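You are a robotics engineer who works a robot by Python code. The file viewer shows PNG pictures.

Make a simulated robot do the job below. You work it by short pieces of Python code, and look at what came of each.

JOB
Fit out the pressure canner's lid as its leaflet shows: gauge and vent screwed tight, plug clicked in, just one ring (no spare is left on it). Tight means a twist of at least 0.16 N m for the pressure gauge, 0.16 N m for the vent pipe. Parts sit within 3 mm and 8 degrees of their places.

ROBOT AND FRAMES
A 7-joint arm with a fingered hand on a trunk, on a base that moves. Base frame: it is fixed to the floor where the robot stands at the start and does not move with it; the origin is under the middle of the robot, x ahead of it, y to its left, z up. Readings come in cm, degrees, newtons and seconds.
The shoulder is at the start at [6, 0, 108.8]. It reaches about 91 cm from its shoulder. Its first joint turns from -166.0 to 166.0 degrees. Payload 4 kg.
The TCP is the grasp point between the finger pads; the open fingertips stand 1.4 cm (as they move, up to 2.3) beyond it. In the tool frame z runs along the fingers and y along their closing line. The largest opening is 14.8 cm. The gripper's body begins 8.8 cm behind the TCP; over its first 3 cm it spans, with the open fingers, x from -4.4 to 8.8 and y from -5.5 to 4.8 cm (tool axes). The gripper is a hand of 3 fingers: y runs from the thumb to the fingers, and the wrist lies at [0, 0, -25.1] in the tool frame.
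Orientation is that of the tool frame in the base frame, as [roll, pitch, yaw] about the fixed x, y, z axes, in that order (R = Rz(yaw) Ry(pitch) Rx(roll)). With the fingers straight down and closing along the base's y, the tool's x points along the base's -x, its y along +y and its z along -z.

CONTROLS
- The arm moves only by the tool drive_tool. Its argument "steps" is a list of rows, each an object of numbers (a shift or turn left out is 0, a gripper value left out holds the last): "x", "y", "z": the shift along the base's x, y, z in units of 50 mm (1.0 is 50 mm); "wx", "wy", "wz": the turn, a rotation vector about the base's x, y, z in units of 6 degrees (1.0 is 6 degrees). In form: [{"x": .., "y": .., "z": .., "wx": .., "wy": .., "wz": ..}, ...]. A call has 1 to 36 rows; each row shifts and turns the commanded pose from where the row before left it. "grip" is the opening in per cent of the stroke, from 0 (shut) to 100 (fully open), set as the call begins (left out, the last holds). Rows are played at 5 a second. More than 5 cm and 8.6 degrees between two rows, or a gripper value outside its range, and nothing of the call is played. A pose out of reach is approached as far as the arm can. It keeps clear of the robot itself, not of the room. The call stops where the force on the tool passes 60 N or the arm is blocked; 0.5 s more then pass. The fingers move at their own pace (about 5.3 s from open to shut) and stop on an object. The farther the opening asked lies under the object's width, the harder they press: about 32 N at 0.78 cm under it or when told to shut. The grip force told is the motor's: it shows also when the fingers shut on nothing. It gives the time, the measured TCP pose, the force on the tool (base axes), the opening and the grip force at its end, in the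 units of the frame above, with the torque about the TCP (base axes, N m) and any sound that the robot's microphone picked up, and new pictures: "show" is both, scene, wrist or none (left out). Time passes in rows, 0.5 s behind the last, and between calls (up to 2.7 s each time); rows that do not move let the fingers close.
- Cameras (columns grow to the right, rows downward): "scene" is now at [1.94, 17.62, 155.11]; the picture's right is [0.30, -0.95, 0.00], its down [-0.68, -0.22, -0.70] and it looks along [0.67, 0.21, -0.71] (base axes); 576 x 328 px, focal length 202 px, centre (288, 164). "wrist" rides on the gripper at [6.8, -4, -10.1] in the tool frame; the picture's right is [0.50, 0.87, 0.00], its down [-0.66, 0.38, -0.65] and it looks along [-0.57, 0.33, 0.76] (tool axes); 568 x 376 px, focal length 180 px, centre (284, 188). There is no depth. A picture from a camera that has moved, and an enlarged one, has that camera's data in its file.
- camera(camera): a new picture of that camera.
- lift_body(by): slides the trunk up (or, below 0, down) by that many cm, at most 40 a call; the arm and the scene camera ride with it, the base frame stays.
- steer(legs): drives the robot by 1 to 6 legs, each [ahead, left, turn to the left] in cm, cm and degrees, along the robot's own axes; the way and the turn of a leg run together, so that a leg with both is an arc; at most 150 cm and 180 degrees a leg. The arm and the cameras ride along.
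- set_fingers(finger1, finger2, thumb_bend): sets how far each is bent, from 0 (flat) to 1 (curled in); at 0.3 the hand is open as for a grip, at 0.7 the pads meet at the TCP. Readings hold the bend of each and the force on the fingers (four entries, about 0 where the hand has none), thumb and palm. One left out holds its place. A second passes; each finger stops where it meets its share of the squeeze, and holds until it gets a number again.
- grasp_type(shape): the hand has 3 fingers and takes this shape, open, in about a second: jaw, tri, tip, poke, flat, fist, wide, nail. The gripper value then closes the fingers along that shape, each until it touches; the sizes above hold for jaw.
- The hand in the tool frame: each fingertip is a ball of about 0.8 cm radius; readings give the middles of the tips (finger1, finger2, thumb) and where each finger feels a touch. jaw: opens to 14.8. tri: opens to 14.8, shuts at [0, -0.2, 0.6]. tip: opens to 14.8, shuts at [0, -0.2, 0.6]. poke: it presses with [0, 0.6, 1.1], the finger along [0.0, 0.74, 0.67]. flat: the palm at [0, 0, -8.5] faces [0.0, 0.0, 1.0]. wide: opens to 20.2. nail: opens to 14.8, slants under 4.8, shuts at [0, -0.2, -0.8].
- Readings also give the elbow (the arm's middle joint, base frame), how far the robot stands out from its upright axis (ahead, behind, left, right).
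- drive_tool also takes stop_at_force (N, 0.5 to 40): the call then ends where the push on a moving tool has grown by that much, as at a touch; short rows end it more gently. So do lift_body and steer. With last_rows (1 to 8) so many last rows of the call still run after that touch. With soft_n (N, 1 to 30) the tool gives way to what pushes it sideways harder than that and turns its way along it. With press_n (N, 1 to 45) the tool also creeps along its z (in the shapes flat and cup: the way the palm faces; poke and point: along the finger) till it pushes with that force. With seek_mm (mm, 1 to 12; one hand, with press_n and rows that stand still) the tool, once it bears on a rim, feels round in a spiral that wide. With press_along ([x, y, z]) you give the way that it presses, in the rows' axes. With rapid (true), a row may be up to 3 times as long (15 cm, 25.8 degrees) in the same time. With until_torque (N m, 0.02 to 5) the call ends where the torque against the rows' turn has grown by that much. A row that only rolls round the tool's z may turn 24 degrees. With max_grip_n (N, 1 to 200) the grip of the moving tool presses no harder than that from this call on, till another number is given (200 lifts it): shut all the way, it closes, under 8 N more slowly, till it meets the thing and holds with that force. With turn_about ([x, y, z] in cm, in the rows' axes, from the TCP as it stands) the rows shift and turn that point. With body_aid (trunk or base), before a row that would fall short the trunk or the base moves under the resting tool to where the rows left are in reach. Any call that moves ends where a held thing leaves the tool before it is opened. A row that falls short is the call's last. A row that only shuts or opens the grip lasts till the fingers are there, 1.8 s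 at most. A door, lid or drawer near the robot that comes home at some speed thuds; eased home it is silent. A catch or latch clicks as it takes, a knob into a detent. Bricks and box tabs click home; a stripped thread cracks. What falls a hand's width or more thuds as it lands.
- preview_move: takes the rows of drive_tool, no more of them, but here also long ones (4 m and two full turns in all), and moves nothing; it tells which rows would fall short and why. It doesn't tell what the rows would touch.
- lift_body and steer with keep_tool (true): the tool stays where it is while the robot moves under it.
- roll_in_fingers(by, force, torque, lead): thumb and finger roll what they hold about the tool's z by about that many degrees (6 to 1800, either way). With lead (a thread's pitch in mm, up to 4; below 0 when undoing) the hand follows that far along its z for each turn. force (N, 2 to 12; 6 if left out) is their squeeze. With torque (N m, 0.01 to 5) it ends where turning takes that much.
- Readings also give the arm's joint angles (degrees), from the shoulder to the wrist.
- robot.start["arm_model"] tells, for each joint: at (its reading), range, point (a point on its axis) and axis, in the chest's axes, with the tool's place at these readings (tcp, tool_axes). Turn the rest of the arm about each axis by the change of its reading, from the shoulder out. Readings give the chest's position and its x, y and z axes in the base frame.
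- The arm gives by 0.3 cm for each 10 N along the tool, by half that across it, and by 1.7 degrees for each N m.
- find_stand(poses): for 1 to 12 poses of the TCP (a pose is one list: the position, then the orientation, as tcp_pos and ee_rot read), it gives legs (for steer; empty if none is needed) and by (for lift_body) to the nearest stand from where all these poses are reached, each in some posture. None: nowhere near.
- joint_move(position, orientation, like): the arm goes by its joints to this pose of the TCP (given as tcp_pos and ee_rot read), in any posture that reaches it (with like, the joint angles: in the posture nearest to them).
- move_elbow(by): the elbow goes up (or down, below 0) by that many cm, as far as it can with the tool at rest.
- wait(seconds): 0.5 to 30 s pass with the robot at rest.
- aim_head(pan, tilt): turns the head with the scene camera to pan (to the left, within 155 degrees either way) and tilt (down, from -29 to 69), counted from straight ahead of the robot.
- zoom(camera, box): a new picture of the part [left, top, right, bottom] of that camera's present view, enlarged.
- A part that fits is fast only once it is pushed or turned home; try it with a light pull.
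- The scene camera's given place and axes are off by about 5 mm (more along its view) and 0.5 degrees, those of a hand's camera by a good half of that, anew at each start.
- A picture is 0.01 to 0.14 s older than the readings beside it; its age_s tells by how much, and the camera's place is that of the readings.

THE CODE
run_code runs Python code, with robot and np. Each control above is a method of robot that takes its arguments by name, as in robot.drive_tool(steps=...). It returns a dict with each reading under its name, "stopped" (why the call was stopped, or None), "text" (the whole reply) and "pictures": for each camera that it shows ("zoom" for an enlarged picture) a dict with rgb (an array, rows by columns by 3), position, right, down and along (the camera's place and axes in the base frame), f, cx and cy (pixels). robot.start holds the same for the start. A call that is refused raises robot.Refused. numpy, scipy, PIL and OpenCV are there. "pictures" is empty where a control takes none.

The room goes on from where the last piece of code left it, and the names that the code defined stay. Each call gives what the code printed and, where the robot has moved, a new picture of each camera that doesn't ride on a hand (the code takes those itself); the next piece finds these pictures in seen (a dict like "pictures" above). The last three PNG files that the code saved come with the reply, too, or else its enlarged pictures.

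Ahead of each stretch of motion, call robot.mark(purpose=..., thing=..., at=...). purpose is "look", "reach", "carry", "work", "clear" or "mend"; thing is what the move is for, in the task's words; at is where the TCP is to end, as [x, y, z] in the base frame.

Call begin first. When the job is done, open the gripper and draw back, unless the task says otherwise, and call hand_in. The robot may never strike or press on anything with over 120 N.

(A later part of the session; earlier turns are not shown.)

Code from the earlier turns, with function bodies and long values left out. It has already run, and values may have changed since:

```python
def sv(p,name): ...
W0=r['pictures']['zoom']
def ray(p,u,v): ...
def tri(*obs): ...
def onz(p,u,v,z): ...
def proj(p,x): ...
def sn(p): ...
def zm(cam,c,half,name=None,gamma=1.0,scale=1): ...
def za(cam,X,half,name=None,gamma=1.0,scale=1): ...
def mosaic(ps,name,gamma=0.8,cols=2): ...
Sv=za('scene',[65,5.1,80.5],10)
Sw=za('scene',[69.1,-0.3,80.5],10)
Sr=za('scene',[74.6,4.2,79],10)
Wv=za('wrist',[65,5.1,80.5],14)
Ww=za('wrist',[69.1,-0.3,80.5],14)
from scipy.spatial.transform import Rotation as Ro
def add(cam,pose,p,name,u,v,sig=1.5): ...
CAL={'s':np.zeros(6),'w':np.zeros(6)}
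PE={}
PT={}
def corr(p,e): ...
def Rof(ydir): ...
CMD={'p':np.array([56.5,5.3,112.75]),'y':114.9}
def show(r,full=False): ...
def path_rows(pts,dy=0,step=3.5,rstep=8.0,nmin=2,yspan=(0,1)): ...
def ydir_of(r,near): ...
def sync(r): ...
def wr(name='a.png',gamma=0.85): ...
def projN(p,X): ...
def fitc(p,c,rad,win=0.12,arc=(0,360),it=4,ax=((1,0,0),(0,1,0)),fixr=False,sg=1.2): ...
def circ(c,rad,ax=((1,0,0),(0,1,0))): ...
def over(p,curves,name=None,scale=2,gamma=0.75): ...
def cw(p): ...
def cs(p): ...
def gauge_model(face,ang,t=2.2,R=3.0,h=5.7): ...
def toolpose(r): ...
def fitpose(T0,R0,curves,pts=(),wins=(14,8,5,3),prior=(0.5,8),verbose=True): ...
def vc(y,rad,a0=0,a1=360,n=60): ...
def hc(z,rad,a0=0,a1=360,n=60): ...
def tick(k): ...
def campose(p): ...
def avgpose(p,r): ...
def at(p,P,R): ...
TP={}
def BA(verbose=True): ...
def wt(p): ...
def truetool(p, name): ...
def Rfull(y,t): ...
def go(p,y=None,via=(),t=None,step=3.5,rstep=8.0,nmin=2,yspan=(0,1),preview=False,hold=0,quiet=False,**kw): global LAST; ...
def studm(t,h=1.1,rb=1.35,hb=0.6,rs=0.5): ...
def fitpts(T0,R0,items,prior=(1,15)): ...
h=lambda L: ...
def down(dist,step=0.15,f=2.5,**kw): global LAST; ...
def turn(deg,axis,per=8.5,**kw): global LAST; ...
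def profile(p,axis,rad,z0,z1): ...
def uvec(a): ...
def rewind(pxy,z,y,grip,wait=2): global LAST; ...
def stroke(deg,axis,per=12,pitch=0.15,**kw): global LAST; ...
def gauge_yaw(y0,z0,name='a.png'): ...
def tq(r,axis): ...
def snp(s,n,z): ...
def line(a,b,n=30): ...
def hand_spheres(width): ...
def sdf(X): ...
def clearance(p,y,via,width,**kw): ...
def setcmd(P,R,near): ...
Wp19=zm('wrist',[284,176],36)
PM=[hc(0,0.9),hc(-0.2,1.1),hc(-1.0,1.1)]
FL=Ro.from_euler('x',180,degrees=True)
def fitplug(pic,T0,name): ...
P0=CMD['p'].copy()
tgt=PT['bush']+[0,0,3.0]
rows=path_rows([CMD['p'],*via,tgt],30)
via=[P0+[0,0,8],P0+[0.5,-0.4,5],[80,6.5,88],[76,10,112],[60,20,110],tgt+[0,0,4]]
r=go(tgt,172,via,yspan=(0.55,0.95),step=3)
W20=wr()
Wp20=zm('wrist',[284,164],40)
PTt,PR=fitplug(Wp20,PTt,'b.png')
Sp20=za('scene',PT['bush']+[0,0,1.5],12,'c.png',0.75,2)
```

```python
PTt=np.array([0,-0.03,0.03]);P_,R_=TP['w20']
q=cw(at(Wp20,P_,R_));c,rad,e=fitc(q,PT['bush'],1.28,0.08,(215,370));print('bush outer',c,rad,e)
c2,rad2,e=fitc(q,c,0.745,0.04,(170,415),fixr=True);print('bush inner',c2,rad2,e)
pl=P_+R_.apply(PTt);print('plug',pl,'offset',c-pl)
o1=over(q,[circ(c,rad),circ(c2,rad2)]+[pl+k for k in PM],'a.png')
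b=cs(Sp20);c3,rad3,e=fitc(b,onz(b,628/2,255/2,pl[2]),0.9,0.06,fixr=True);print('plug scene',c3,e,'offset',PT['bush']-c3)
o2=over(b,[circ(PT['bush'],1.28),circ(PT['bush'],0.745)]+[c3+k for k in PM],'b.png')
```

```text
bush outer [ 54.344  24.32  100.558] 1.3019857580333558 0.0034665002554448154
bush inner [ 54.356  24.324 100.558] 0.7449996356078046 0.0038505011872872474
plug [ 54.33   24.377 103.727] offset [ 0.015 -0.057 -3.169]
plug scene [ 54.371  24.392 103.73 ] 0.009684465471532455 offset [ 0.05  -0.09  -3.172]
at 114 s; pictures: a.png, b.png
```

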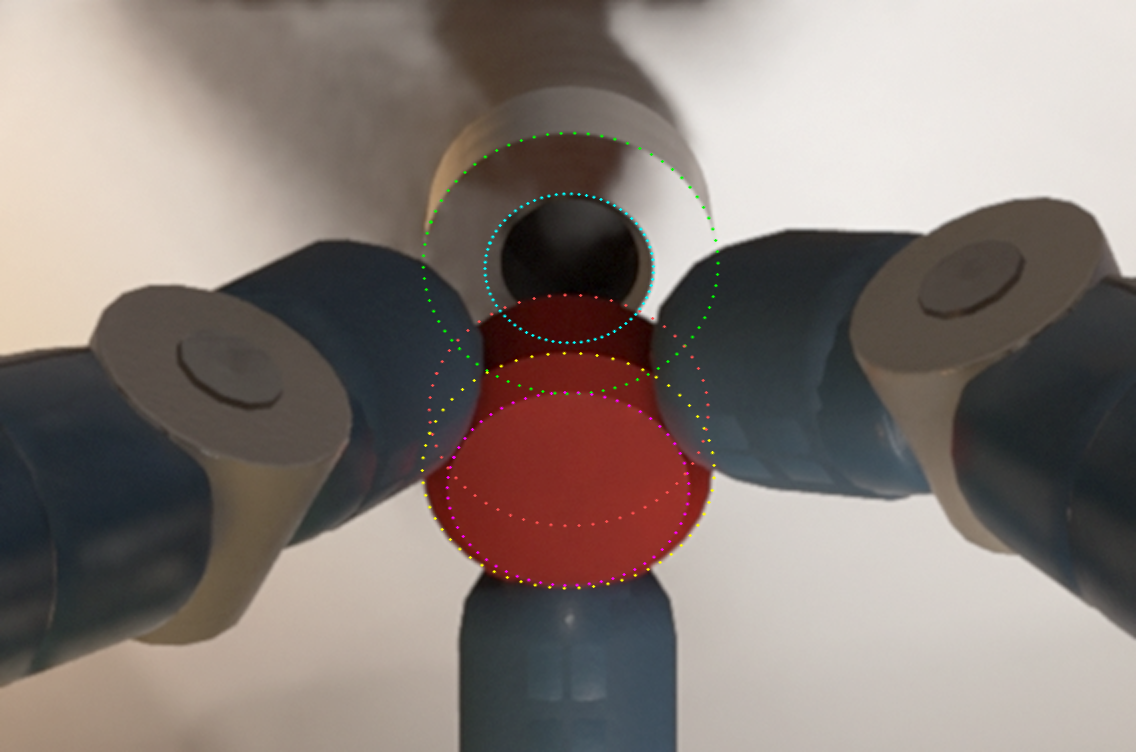

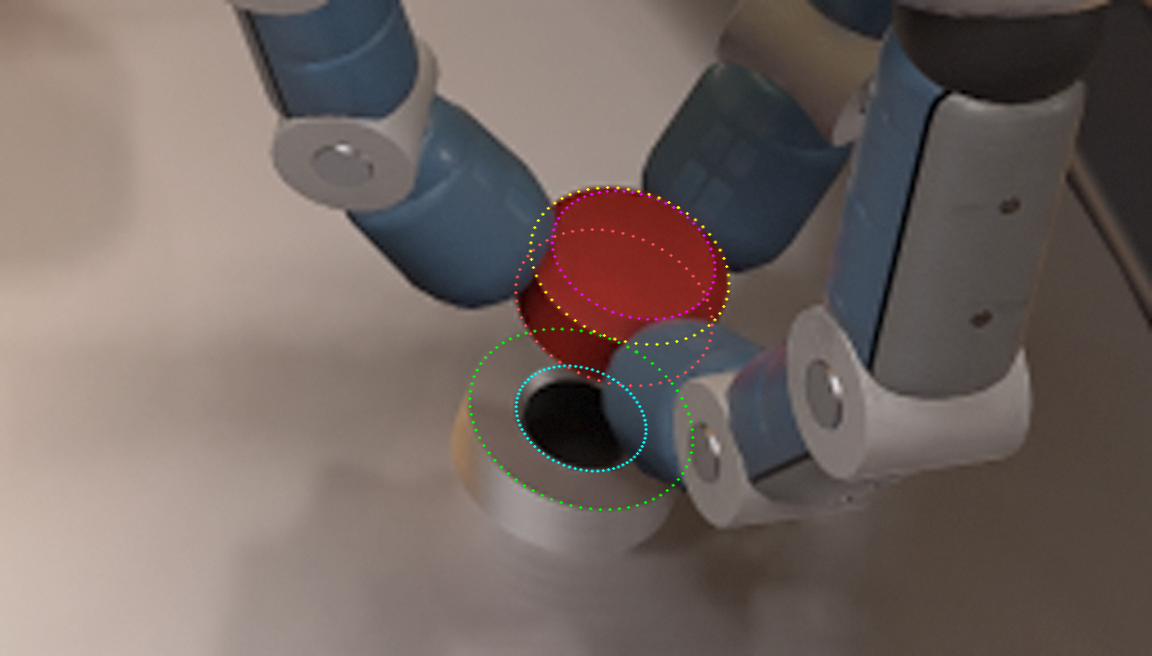

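```python
robot.mark(purpose='work',thing='red plug',at=[54.4,24.3,101.5])
rows=[dict(x=0.03/5,y=-0.07/5,z=-0.5/5),dict(z=-0.4/5),dict(z=-0.3/5)]+[dict(z=-0.15/5)]*10
r=robot.drive_tool(steps=rows,stop_at_force=14,grip=0,max_grip_n=15);LAST=r;show(r)
Wp21=zm('wrist',[284,164],40);P_,R_=avgpose(Wp21,r)
home=PT['bush']+[0,0,1.0]
over(cw(at(Wp21,P_,R_)),[circ(PT['bush'],1.29)]+[home+k for k in PM],'a.png')
Sp21=za('scene',PT['bush']+[0,0,1],10);over(cs(Sp21),[circ(PT['bush'],1.29)]+[home+k for k in PM],'b.png');
```

```text
time: 117.2 | tcp_pos: [54.48, 24.26, 101.71] | ee_rot: [-179.8, 0.1, -97.7] | contact_force: [0.3, -0.5, -2.1] | moment: [-0.02, 0.01, -0.01] | width: 2.03 | grasp_force: 14.9 | bend: [0.66, 0.66, 0.65] | finger forces: [13.5, 11.7, 0.0, 0.0, 12.8, 0.0] | fingertips: [[1.37, 0.81, 0.51], [-1.39, 0.77, 0.49], [0.01, -1.64, 0.5]] | touch: [[0.99, 0.61, 0.48], [-1.04, 0.63, 0.52], [0.11, -0.96, 0.43]] | joint angles: [-17.3, 12.1, -3.8, 110.2, 1.0, 57.6, -134.2] | joints allow a turn about the tool's z of: [360.0, -40.0] | heard: snap | stopped in row 13: the force on the tool changed by as much as was asked; the commanded pose now lies on the row's line, as far along as the tool got
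at 117 s; pictures: scene, a.png, b.png
```

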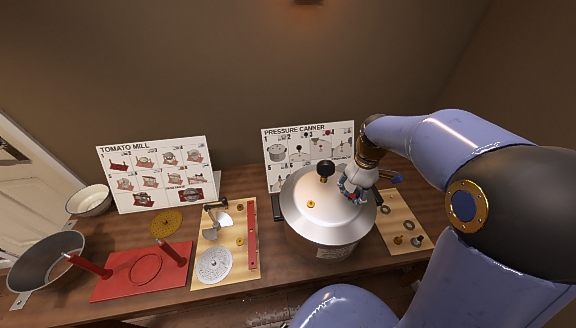

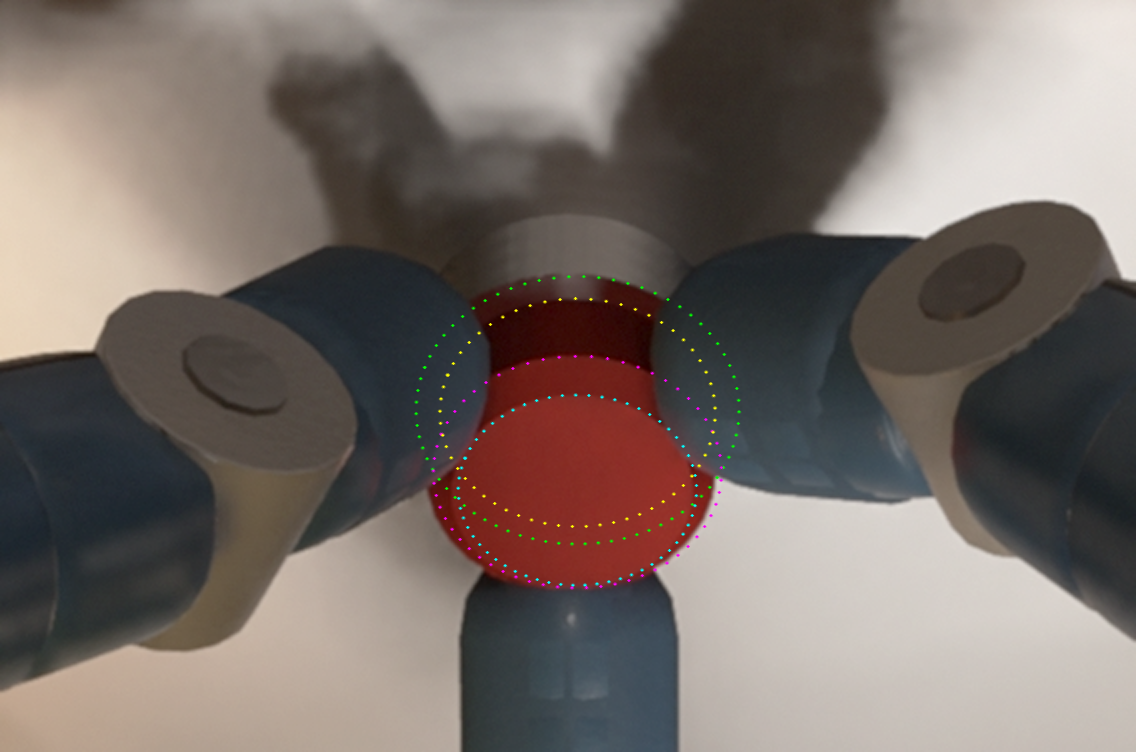

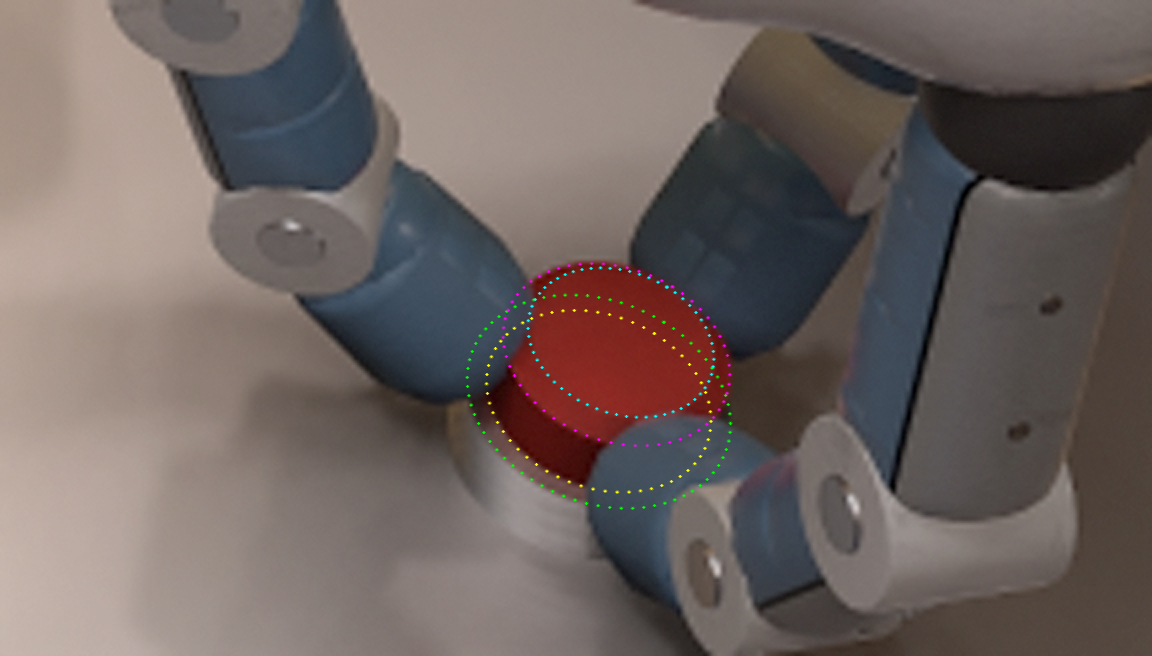

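```python
r=robot.drive_tool(steps=[dict(z=0.08/5),{'x':0},{'x':0}]);LAST=r;show(r)
Sp22=za('scene',PT['bush']+[0,0,1],10);over(cs(Sp22),[circ(PT['bush'],1.29)]+[home+k for k in PM],'b.png');
# vent and weight models from earlier pictures
TZ=77.25
V=PT['vtop'];Wt=PT['wtop']
VM=lambda:[circ(V,0.3),circ(V-[0,0,0.1],0.4),circ(np.r_[V[:2],78.75],0.4),circ(np.r_[V[:2],78.75],1.4),circ(np.r_[V[:2],78.65],1.5),circ(np.r_[V[:2],TZ+0.1],1.5)]
WM=lambda:[circ(Wt,0.7),circ(Wt-[0,0,0.2],0.9),circ(Wt-[0,0,2.0],0.9),circ(Wt-[0,0,2.2],1.2),circ(np.r_[Wt[:2],TZ+0.6],1.2),circ(np.r_[Wt[:2],TZ+0.4],2.1),circ(np.r_[Wt[:2],TZ],2.1)]
w1=lambda p_:corr(at(p_,*TP['w1']),CAL['w']+PE['w1'])
mosaic([over(cs(Sv),VM(),scale=1),over(w1(Wv),VM(),scale=1),over(cs(Sw),WM(),scale=1),over(w1(Ww),WM(),scale=1),over(corr(at(W0,*TP['w0']),CAL['w']+PE['w0']),VM()+WM(),scale=1),over(cs(Sr),[circ(PT['r1'],2.12),circ(PT['r1'],1.27),circ(np.r_[PT['r1'][:2],TZ],2.12)],scale=1)],'a.png',1)
```

```text
time: 117.9 | tcp_pos: [54.48, 24.26, 101.72] | ee_rot: [-179.9, 0.1, -97.7] | contact_force: [0.2, -0.1, -2.8] | mean force: [-0.07, -0.41, -2.21] | moment: [0.03, -0.01, -0.02] | width: 2.02 | grasp_force: 15.0 | bend: [0.66, 0.66, 0.65] | finger forces: [13.7, 11.7, 0.1, 0.0, 12.8, 0.1] | fingertips: [[1.37, 0.81, 0.51], [-1.39, 0.77, 0.49], [0.01, -1.64, 0.5]] | touch: [[1.02, 0.58, 0.56], [-1.01, 0.64, 0.4], [0.06, -1.06, 0.51]] | joint angles: [-17.3, 12.1, -3.8, 110.2, 1.0, 57.6, -134.2] | joints allow a turn about the tool's z of: [360.0, -40.0]
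at 118 s; pictures: scene, b.png, a.png
```

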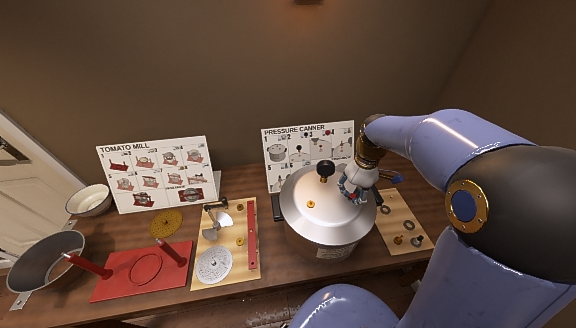

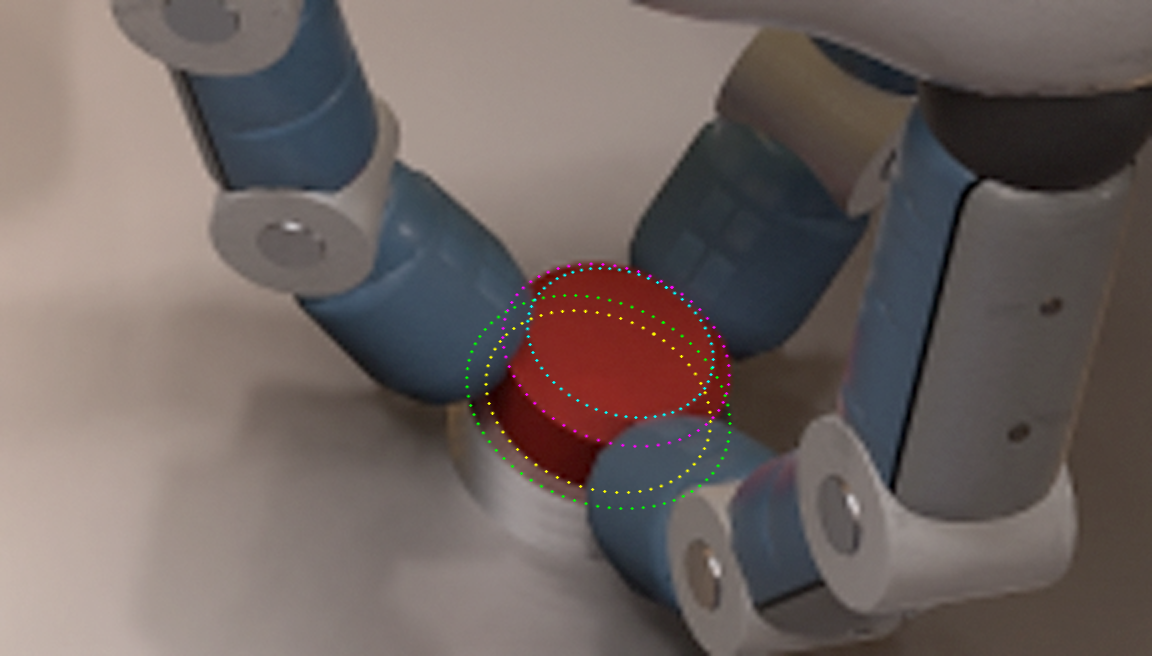

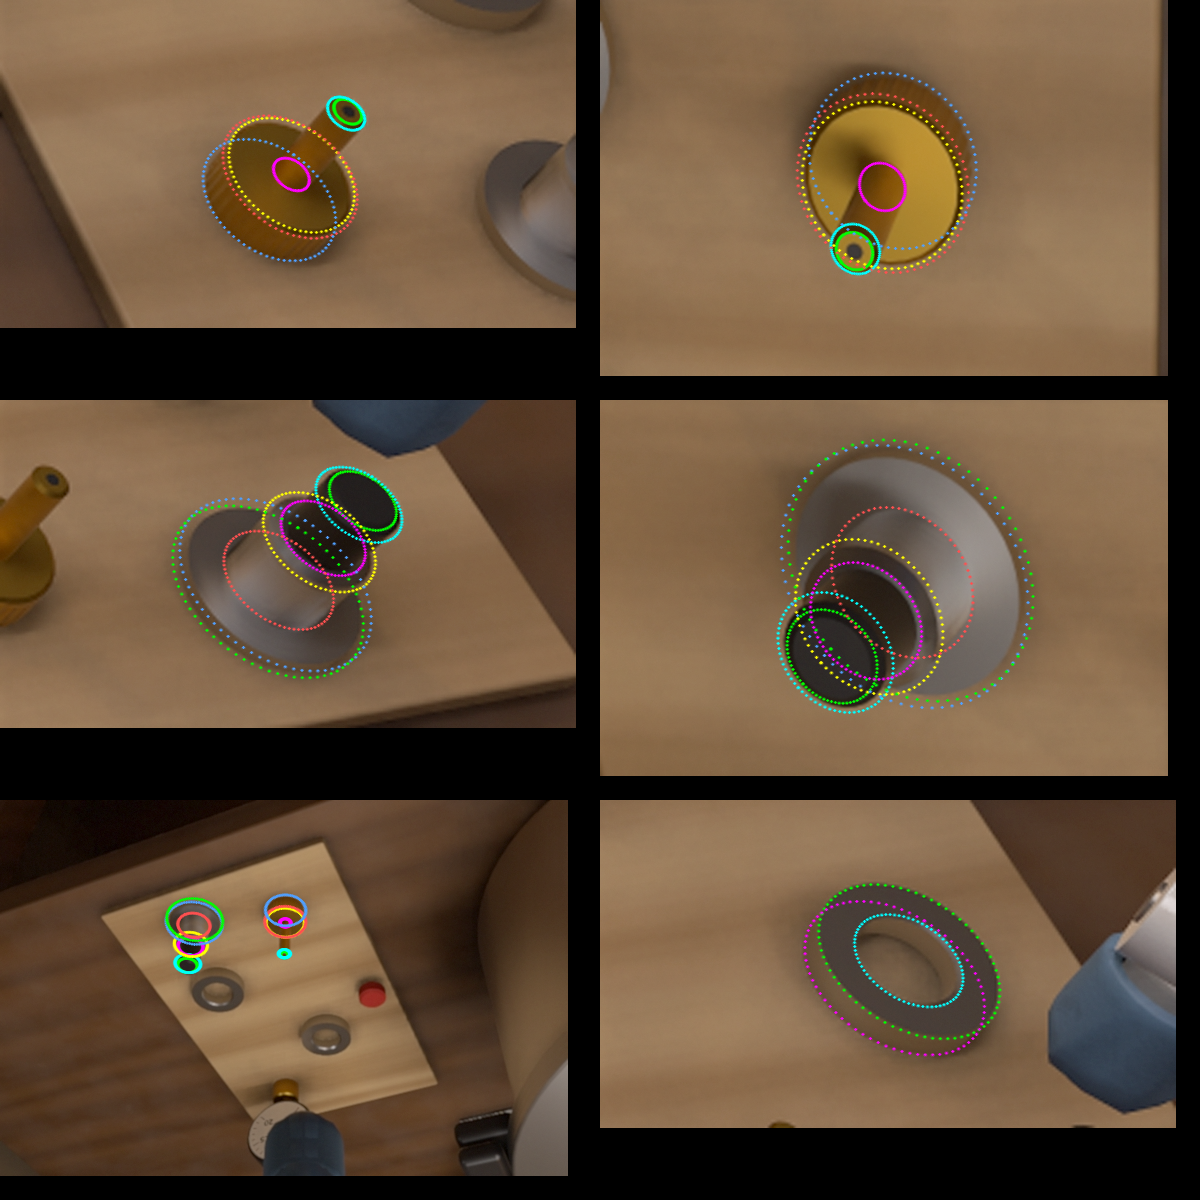

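```python
robot.mark(purpose='clear',thing='red plug',at=[54.4,24.3,101.7])
r=robot.drive_tool(steps=[{'x':0}],grip=28);LAST=r;show(r)
Sp23=za('scene',PT['bush']+[0,0,1],10);over(cs(Sp23),[circ(PT['bush'],1.29)]+[home+k for k in PM],'c.png');
P_,R_=avgpose(wr(None),r);CMD['p']=P_.copy();print(P_)
tgt=np.r_[V[:2],82.5]
via=[P_+[0,0,6],[60,15,108],[66.2,4.8,106],[65.8,5.4,96]]
clearance(tgt,158,via,4.2)
robot.mark(purpose='reach',thing='vent pipe',at=[65.8,5.4,78.8])
r=go(tgt,158,via,step=3.2)
W24=wr();TP['w24']=avgpose(W24,r)
Wv24=zm('wrist',[284,164],40)
VL=[hc(4.9,0.3),hc(1.4,0.4),hc(1.4,1.3),hc(1.3,1.4),hc(0.1,1.4)]
over(cw(at(Wv24,*TP['w24'])),[np.r_[V[:2],TZ]+k for k in VL],'b.png');
```

```text
time: 119.3 | tcp_pos: [54.46, 24.23, 101.75] | ee_rot: [-179.8, 0.1, -97.7] | contact_force: [-0.1, -0.6, 0.1] | mean force: [-0.18, -0.13, -0.66] | moment: [0.02, 0.02, 0.0] | width: 4.06 | grasp_force: 0.2 | bend: [0.59, 0.59, 0.59] | finger forces: [0.0, 0.0, 0.0, 0.0, 0.0, 0.0] | fingertips: [[2.46, 1.4, 0.57], [-2.48, 1.37, 0.59], [0.01, -2.79, 0.63]] | joint angles: [-17.3, 12.0, -3.8, 110.1, 0.9, 57.8, -134.1] | joints allow a turn about the tool's z of: [360.0, -40.0]
[ 54.434  24.249 101.74 ]
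{'handle': (3.92, array([ 54.4,  24.2, 102. ])), 'pot': (4.02, array([ 54.4,  24.2, 102. ])), 'lid': (0.82, array([ 54.4,  24.2, 102. ])), 'gauge': (3.54, array([ 54.4,  24.2, 102. ]))}
time: 122.9 | tcp_pos: [65.81, 5.42, 82.7] | ee_rot: [-179.8, 0.2, -111.7] | contact_force: [0.4, 0.6, 0.5] | moment: [0.01, -0.03, 0.03] | width: 4.19 | grasp_force: 0.1 | bend: [0.59, 0.59, 0.59] | finger forces: [0.1, 0.0, 0.0, 0.0, 0.0, 0.0] | fingertips: [[2.46, 1.4, 0.57], [-2.48, 1.37, 0.59], [0.01, -2.79, 0.63]] | joint angles: [11.9, 37.0, -5.9, 112.3, 7.0, 30.8, -155.8] | joints allow a turn about the tool's z of: [360.0, -70.0]
at 123 s; pictures: scene, c.png, a.png, b.png
```

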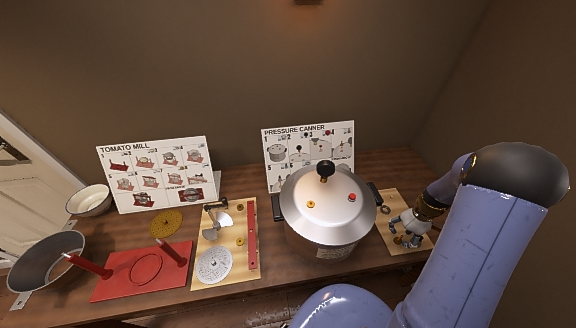

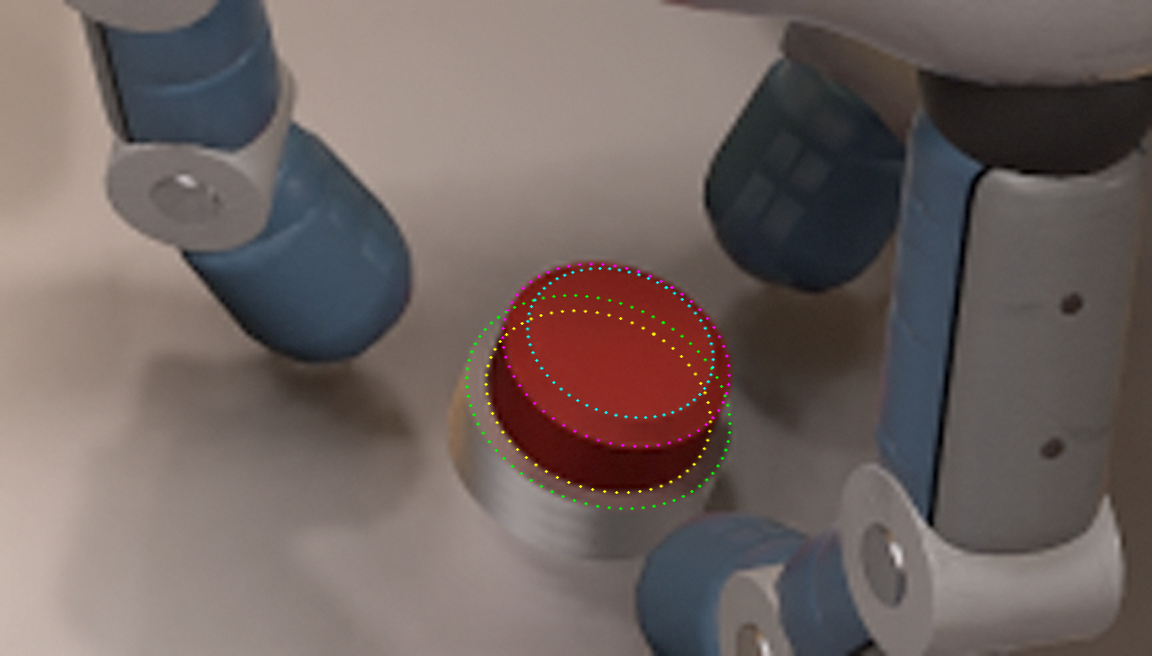

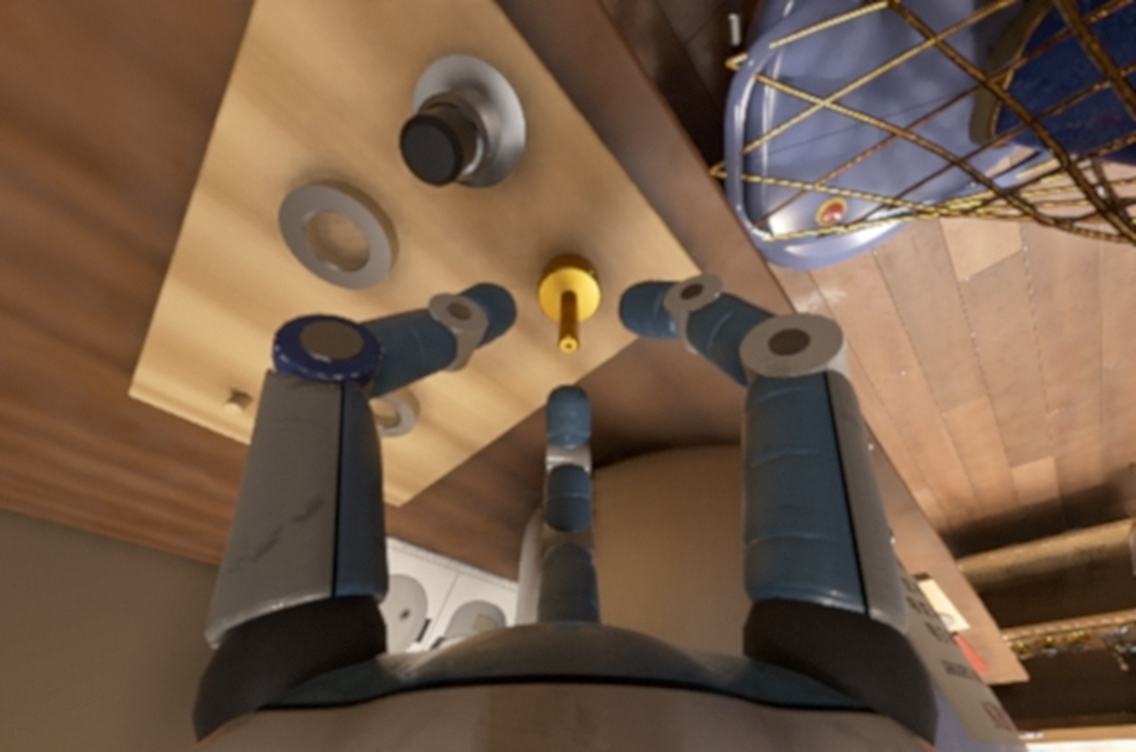

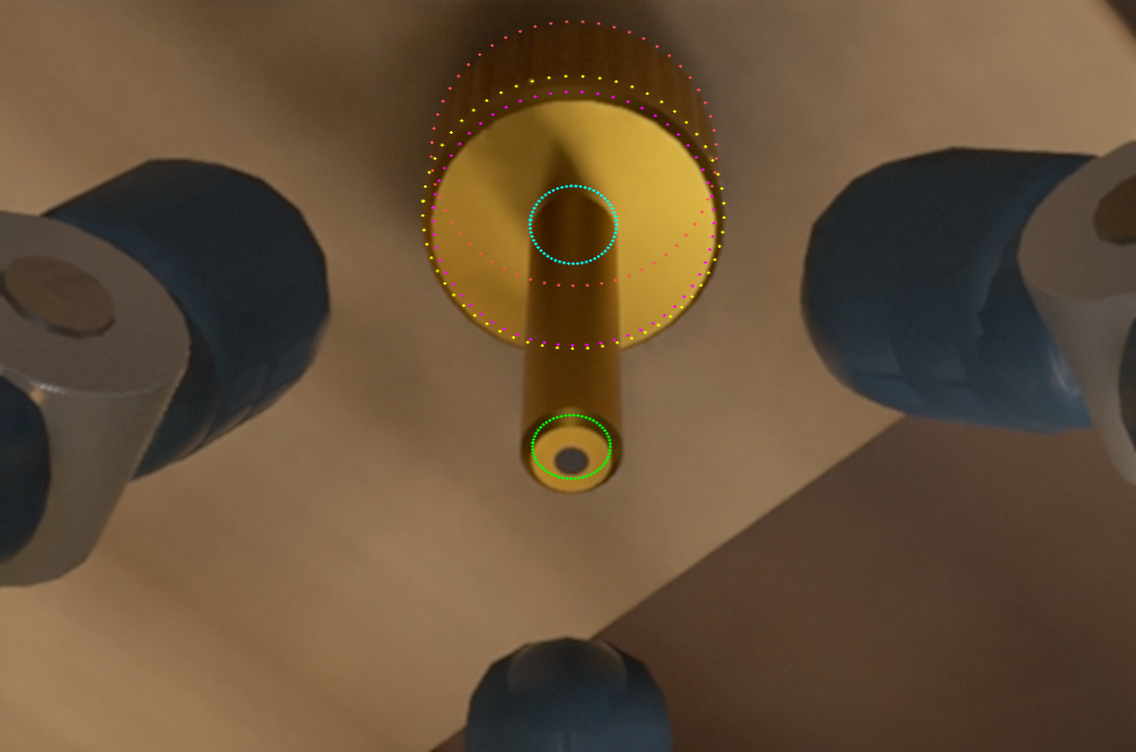

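```python
add('w','w24',at(Wv24,*TP['w24']),'vtop',571.5/2,460.5/2,0.8)
Ww24=zm('wrist',[232,60],42);Wr24=zm('wrist',[168,118],34)
q=cw(at(Ww24,*TP['w24']));c,rad,e=fitc(q,PT['wtop'],0.62,0.1);print('wtop',c,rad,e);add('w','w24',at(Ww24,*TP['w24']),'wtop',*proj(q,c),1)
WL=[hc(4.9,0.6),hc(4.7,0.8),hc(2.9,0.8),hc(2.7,1.1),hc(0.4,1.1),hc(0.4,1.9),hc(0,1.9)]
o1=over(q,[c-[0,0,4.9]+k for k in WL],scale=1)
q=cw(at(Wr24,*TP['w24']));c,rad,e=fitc(q,PT['r1'],2.12,0.12);print('r1',c,rad,e);add('w','w24',at(Wr24,*TP['w24']),'r1',*proj(q,c),1);o2=over(q,[circ(c,rad),circ(c,1.27),circ(c-[0,0,0.1],1.17),circ(c-[0,0,0.9],2.1)],scale=1)
mosaic([o1,o2],'c.png',1)
BA()
P_,R_=truetool(Wv24,'w24');V=PT['vtop'];TZ=V[2]-4.9;print(P_,TZ)
CMD['p']=P_.copy()
r=go(np.r_[V[:2],TZ+1.52],step=1.0,stop_at_force=5)
r=robot.drive_tool(steps=[{'x':0}]*2,grip=0,max_grip_n=12);LAST=r;show(r)
Wv25=zm('wrist',[284,196],52)
over(wt(Wv25),[np.array([0,0,1.5])+FL.apply(k) for k in VL],'b.png');
```

```text
wtop [70.144  0.02  82.179] 0.6170973862730704 0.0016864820295370286
r1 [75.531  4.599 78.126] 2.122291100548699 0.002142678674279086
bush [ 54.42  24.31 100.57] [0.03 0.03 0.25]
dial [83.39 14.57 82.76] [0.06 0.04 0.27]
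gb [ 54.64  35.59 100.29] [0.03 0.04 0.25]
gs [ 54.64  35.61 101.35] [0.04 0.05 0.25]
plug [69.23 15.19 78.89] [0.05 0.05 0.26]
r1 [75.45  4.5  78.17] [0.04 0.04 0.25]
r2 [75.81 14.82 78.17] [0.04 0.04 0.27]
vb [ 43.72  32.7  100.28] [0.05 0.04 0.25]
vs [ 43.72  32.71 101.36] [0.05 0.04 0.25]
vtop [65.8   5.41 82.19] [0.04 0.04 0.25]
wtop [70.1  -0.04 82.21] [0.05 0.04 0.26]
scene [ 0.3  -0.17  0.91 -0.11 -0.26  0.26] [0.14 0.2  0.25 0.11 0.12 0.11]
wrist [ 0.07  0.13  0.2  -0.09 -0.4   0.24] [0.05 0.16 0.19 0.08 0.1  0.08]
rms 0.31 []
[65.801  5.386 82.687] 77.28903107040279
time: 125.0 | tcp_pos: [65.81, 5.31, 78.7] | ee_rot: [-179.8, 0.2, -111.7] | contact_force: [-0.9, 0.4, 1.7] | moment: [-0.01, 0.03, 0.02] | width: 4.19 | grasp_force: 0.0 | bend: [0.59, 0.59, 0.59] | finger forces: [0.0, 0.0, 0.0, 0.0, 0.1, 0.0] | fingertips: [[2.46, 1.4, 0.57], [-2.48, 1.37, 0.59], [0.01, -2.79, 0.63]] | joint angles: [14.6, 42.4, -2.5, 111.7, 4.1, 25.8, -153.5] | joints allow a turn about the tool's z of: [360.0, -70.0]
time: 126.7 | tcp_pos: [65.81, 5.31, 78.7] | ee_rot: [-179.8, 0.2, -111.7] | contact_force: [-0.5, 0.6, -0.5] | mean force: [0.03, 0.16, 0.26] | moment: [-0.01, 0.0, 0.06] | width: 2.52 | grasp_force: 8.1 | bend: [0.64, 0.64, 0.63] | finger forces: [7.9, 8.0, 0.1, 0.0, 7.4, 0.1] | fingertips: [[1.76, 0.93, 0.5], [-1.69, 0.94, 0.53], [-0.03, -1.96, 0.45]] | touch: [[1.14, 0.69, 0.51], [-1.26, 0.68, 0.46], [0.0, -1.36, 0.42]] | joint angles: [14.6, 42.4, -2.5, 111.7, 4.1, 25.7, -153.5] | joints allow a turn about the tool's z of: [360.0, -70.0]
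at 127 s; pictures: scene, c.png, b.png
```

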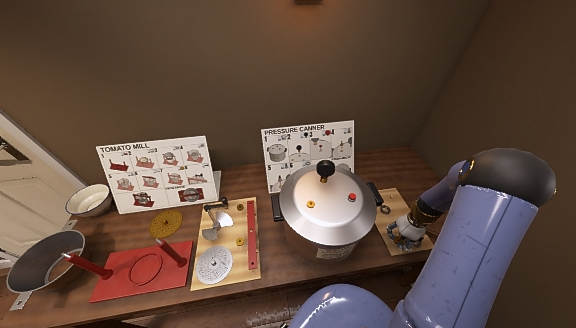

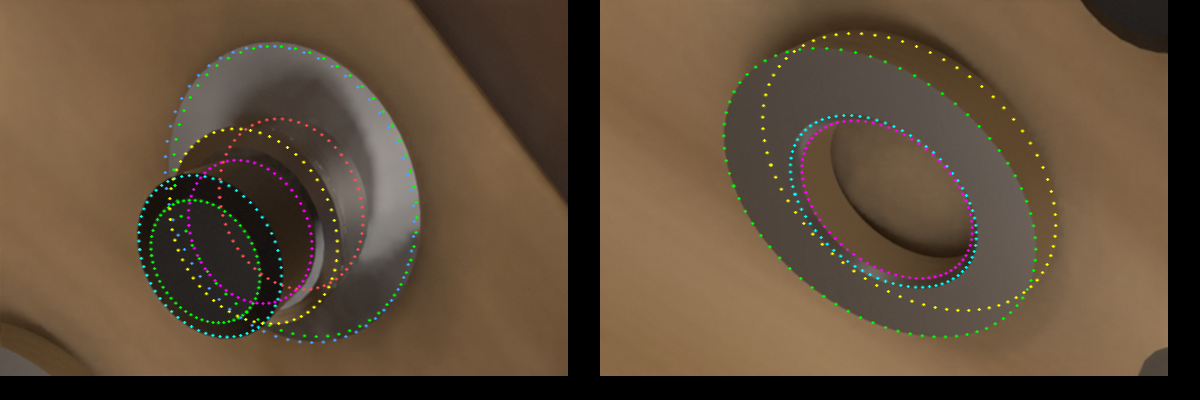

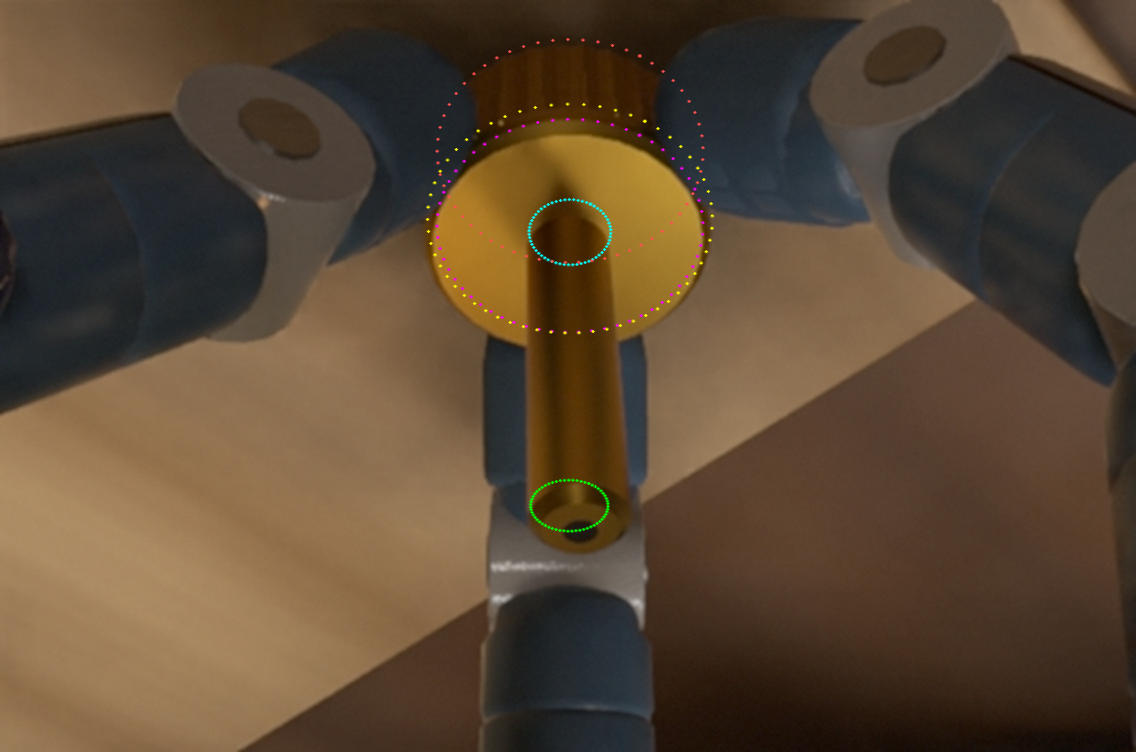

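```python
robot.mark(purpose='carry',thing='vent pipe',at=[43.7,32.7,102.2])
P0=CMD['p'].copy();tgt=PT['vs']+[0,0,2.9]
via=[P0+[0,0,8],P0+[0,0,16],P0+[0,0,30],[54,19,110],tgt+[0.5,-0.6,4]]
clearance(tgt,212,via,2.6,yspan=(0.15,0.95))
r=go(tgt,212,via,yspan=(0.15,0.95),step=3.0)
W26=wr();TP['w26']=avgpose(W26,r)
Wv26=zm('wrist',[284,180],58,'b.png',0.75,2)
Sv26=za('scene',PT['vs']+[0,0,2.5],14,'c.png',0.75,2)
```

```text
{'handle': (4.08, array([64.8,  6.6, 94.6])), 'pot': (5.62, array([62.9,  8.8, 99.8])), 'lid': (3.06, array([ 43.7,  32.7, 104.3])), 'gauge': (3.82, array([ 45.6,  30.3, 106.5]))}
time: 131.2 | tcp_pos: [43.55, 32.72, 104.06] | ee_rot: [-180.0, -0.1, -57.8] | contact_force: [0.0, 0.3, -0.5] | moment: [0.0, 0.0, 0.0] | width: 2.52 | grasp_force: 8.4 | bend: [0.64, 0.64, 0.63] | finger forces: [7.7, 7.5, 0.1, 0.1, 5.9, 0.0] | fingertips: [[1.76, 0.99, 0.62], [-1.69, 0.94, 0.53], [-0.03, -1.96, 0.45]] | touch: [[1.17, 0.84, 0.51], [-1.2, 0.86, 0.38], [-0.02, -1.26, 0.32]] | joint angles: [-11.6, 10.2, 24.9, 109.2, -4.9, 61.7, -148.6] | joints allow a turn about the tool's z of: [330.0, -20.0]
at 131 s; pictures: scene, a.png, b.png, c.png
```

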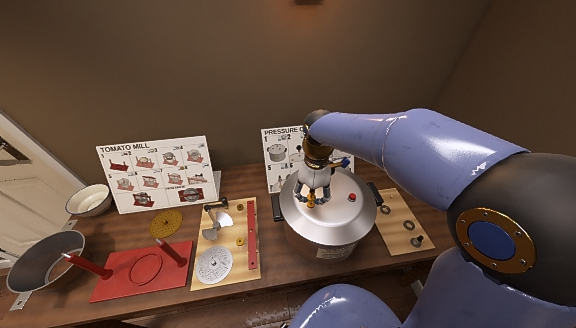

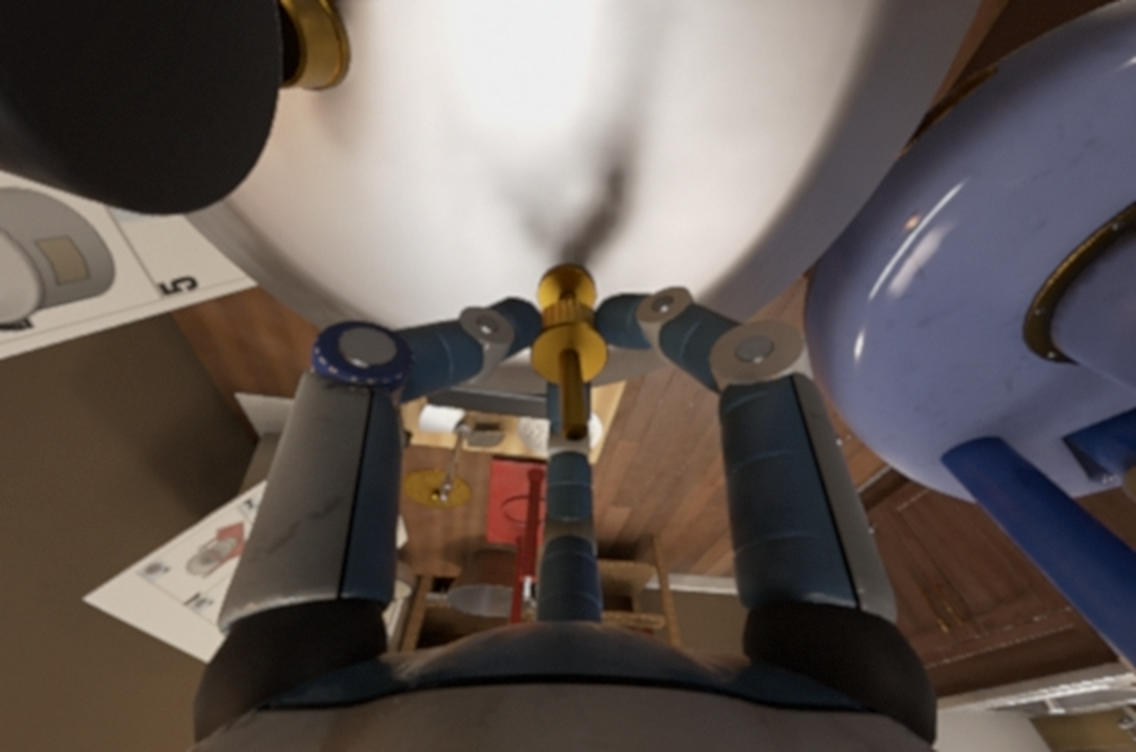

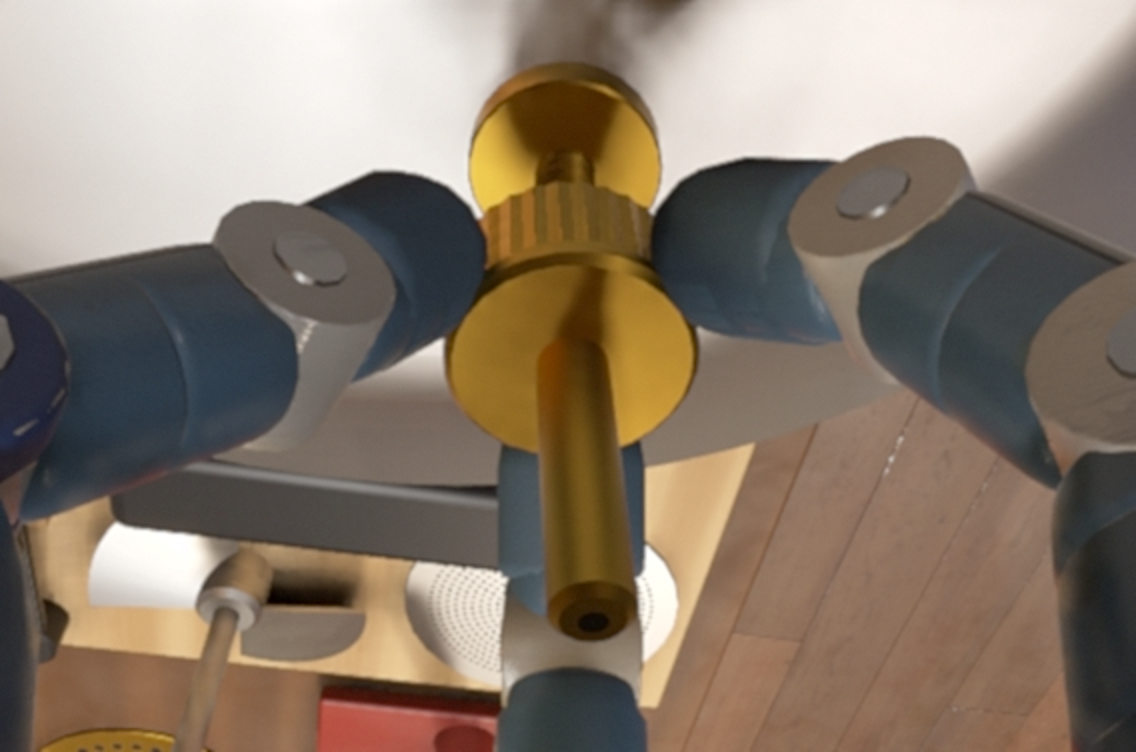

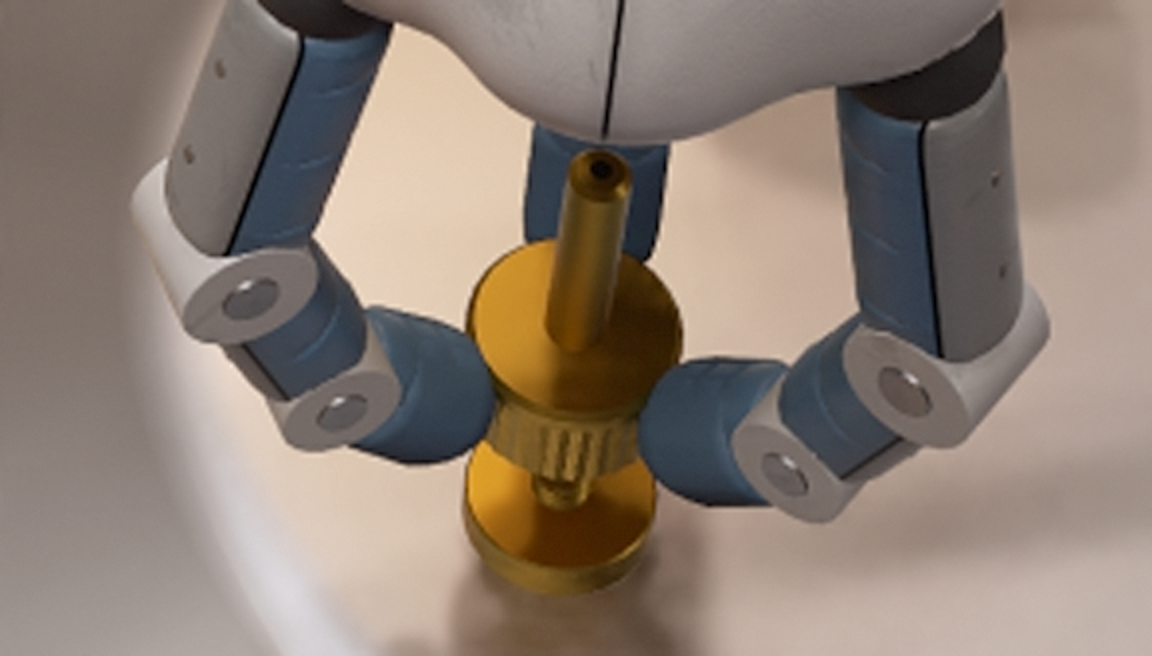

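```python
q=cw(at(Wv26,*TP['w26']));c,rad,e=fitc(q,PT['vb'],1.28,0.12,(235,430),fixr=True);print('vb',c,e,PT['vb'])
add('w','w26',at(Wv26,*TP['w26']),'vb',*proj(q,c),0.7)
add('w','w26',at(Wv26,*TP['w26']),'tv26',593.5/2,622/2,0.7);add('s','s1',Sv26,'tv26',601/2,170/2,1)
c1,rad,e=fitc(q,onz(q,571/2,356/2,104.1),1.3,0.08,fixr=True);print(c1,e);add('w','w26',at(Wv26,*TP['w26']),'cv26',*proj(q,c1),0.7)
b=cs(Sv26);c2,rad,e=fitc(b,onz(b,576/2,325/2,104.1),1.3,0.06,fixr=True);print(c2,e);add('s','s1',Sv26,'cv26',*proj(b,c2),1)
BA(False)
P_,R_=truetool(Wv26,'w26');print(P_,PT['tv26'],PT['cv26'],PT['vb'])
axv=PT['tv26']-PT['cv26'];print(np.linalg.norm(axv));axv/=np.linalg.norm(axv);print(axv,'in tool',R_.inv().apply(PT['cv26']-P_),R_.inv().apply(-axv))
Rv=Ro.from_rotvec(np.cross([0,0,1],axv));B=PT['cv26']-1.4*axv;print('bottom',B)
over(corr(at(Wv26,*TP['w26']),CAL['w']+PE['w26']),[B+Rv.apply(k) for k in VL]+[circ(PT['vb'],1.28)],'a.png');over(cs(Sv26),[B+Rv.apply(k) for k in VL]+[circ(PT['vb'],1.28)],'b.png');
```

```text
vb [ 43.789  32.701 100.275] 0.013077364918017809 [ 43.722  32.704 100.275]
[ 43.522  32.75  104.1  ] 0.0059440119344418285
[ 43.604  32.741 104.1  ] 0.012511282239204613
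scene [ 0.31 -0.17  0.94 -0.11 -0.26  0.27] [0.14 0.2  0.24 0.11 0.11 0.11]
wrist [ 0.08  0.13  0.21 -0.08 -0.4   0.24] [0.05 0.16 0.19 0.08 0.1  0.08]
rms 0.3 []
[ 43.577  32.726 104.097] [ 43.432  32.567 107.742] [ 43.55   32.709 104.201] [ 43.737  32.705 100.259]
3.546293874287534
[-0.033 -0.04   0.999] in tool [ 0.     0.032 -0.103] [-0.018 -0.049  0.999]
bottom [ 43.597  32.765 102.803]
at 131 s; pictures: a.png, b.png
```

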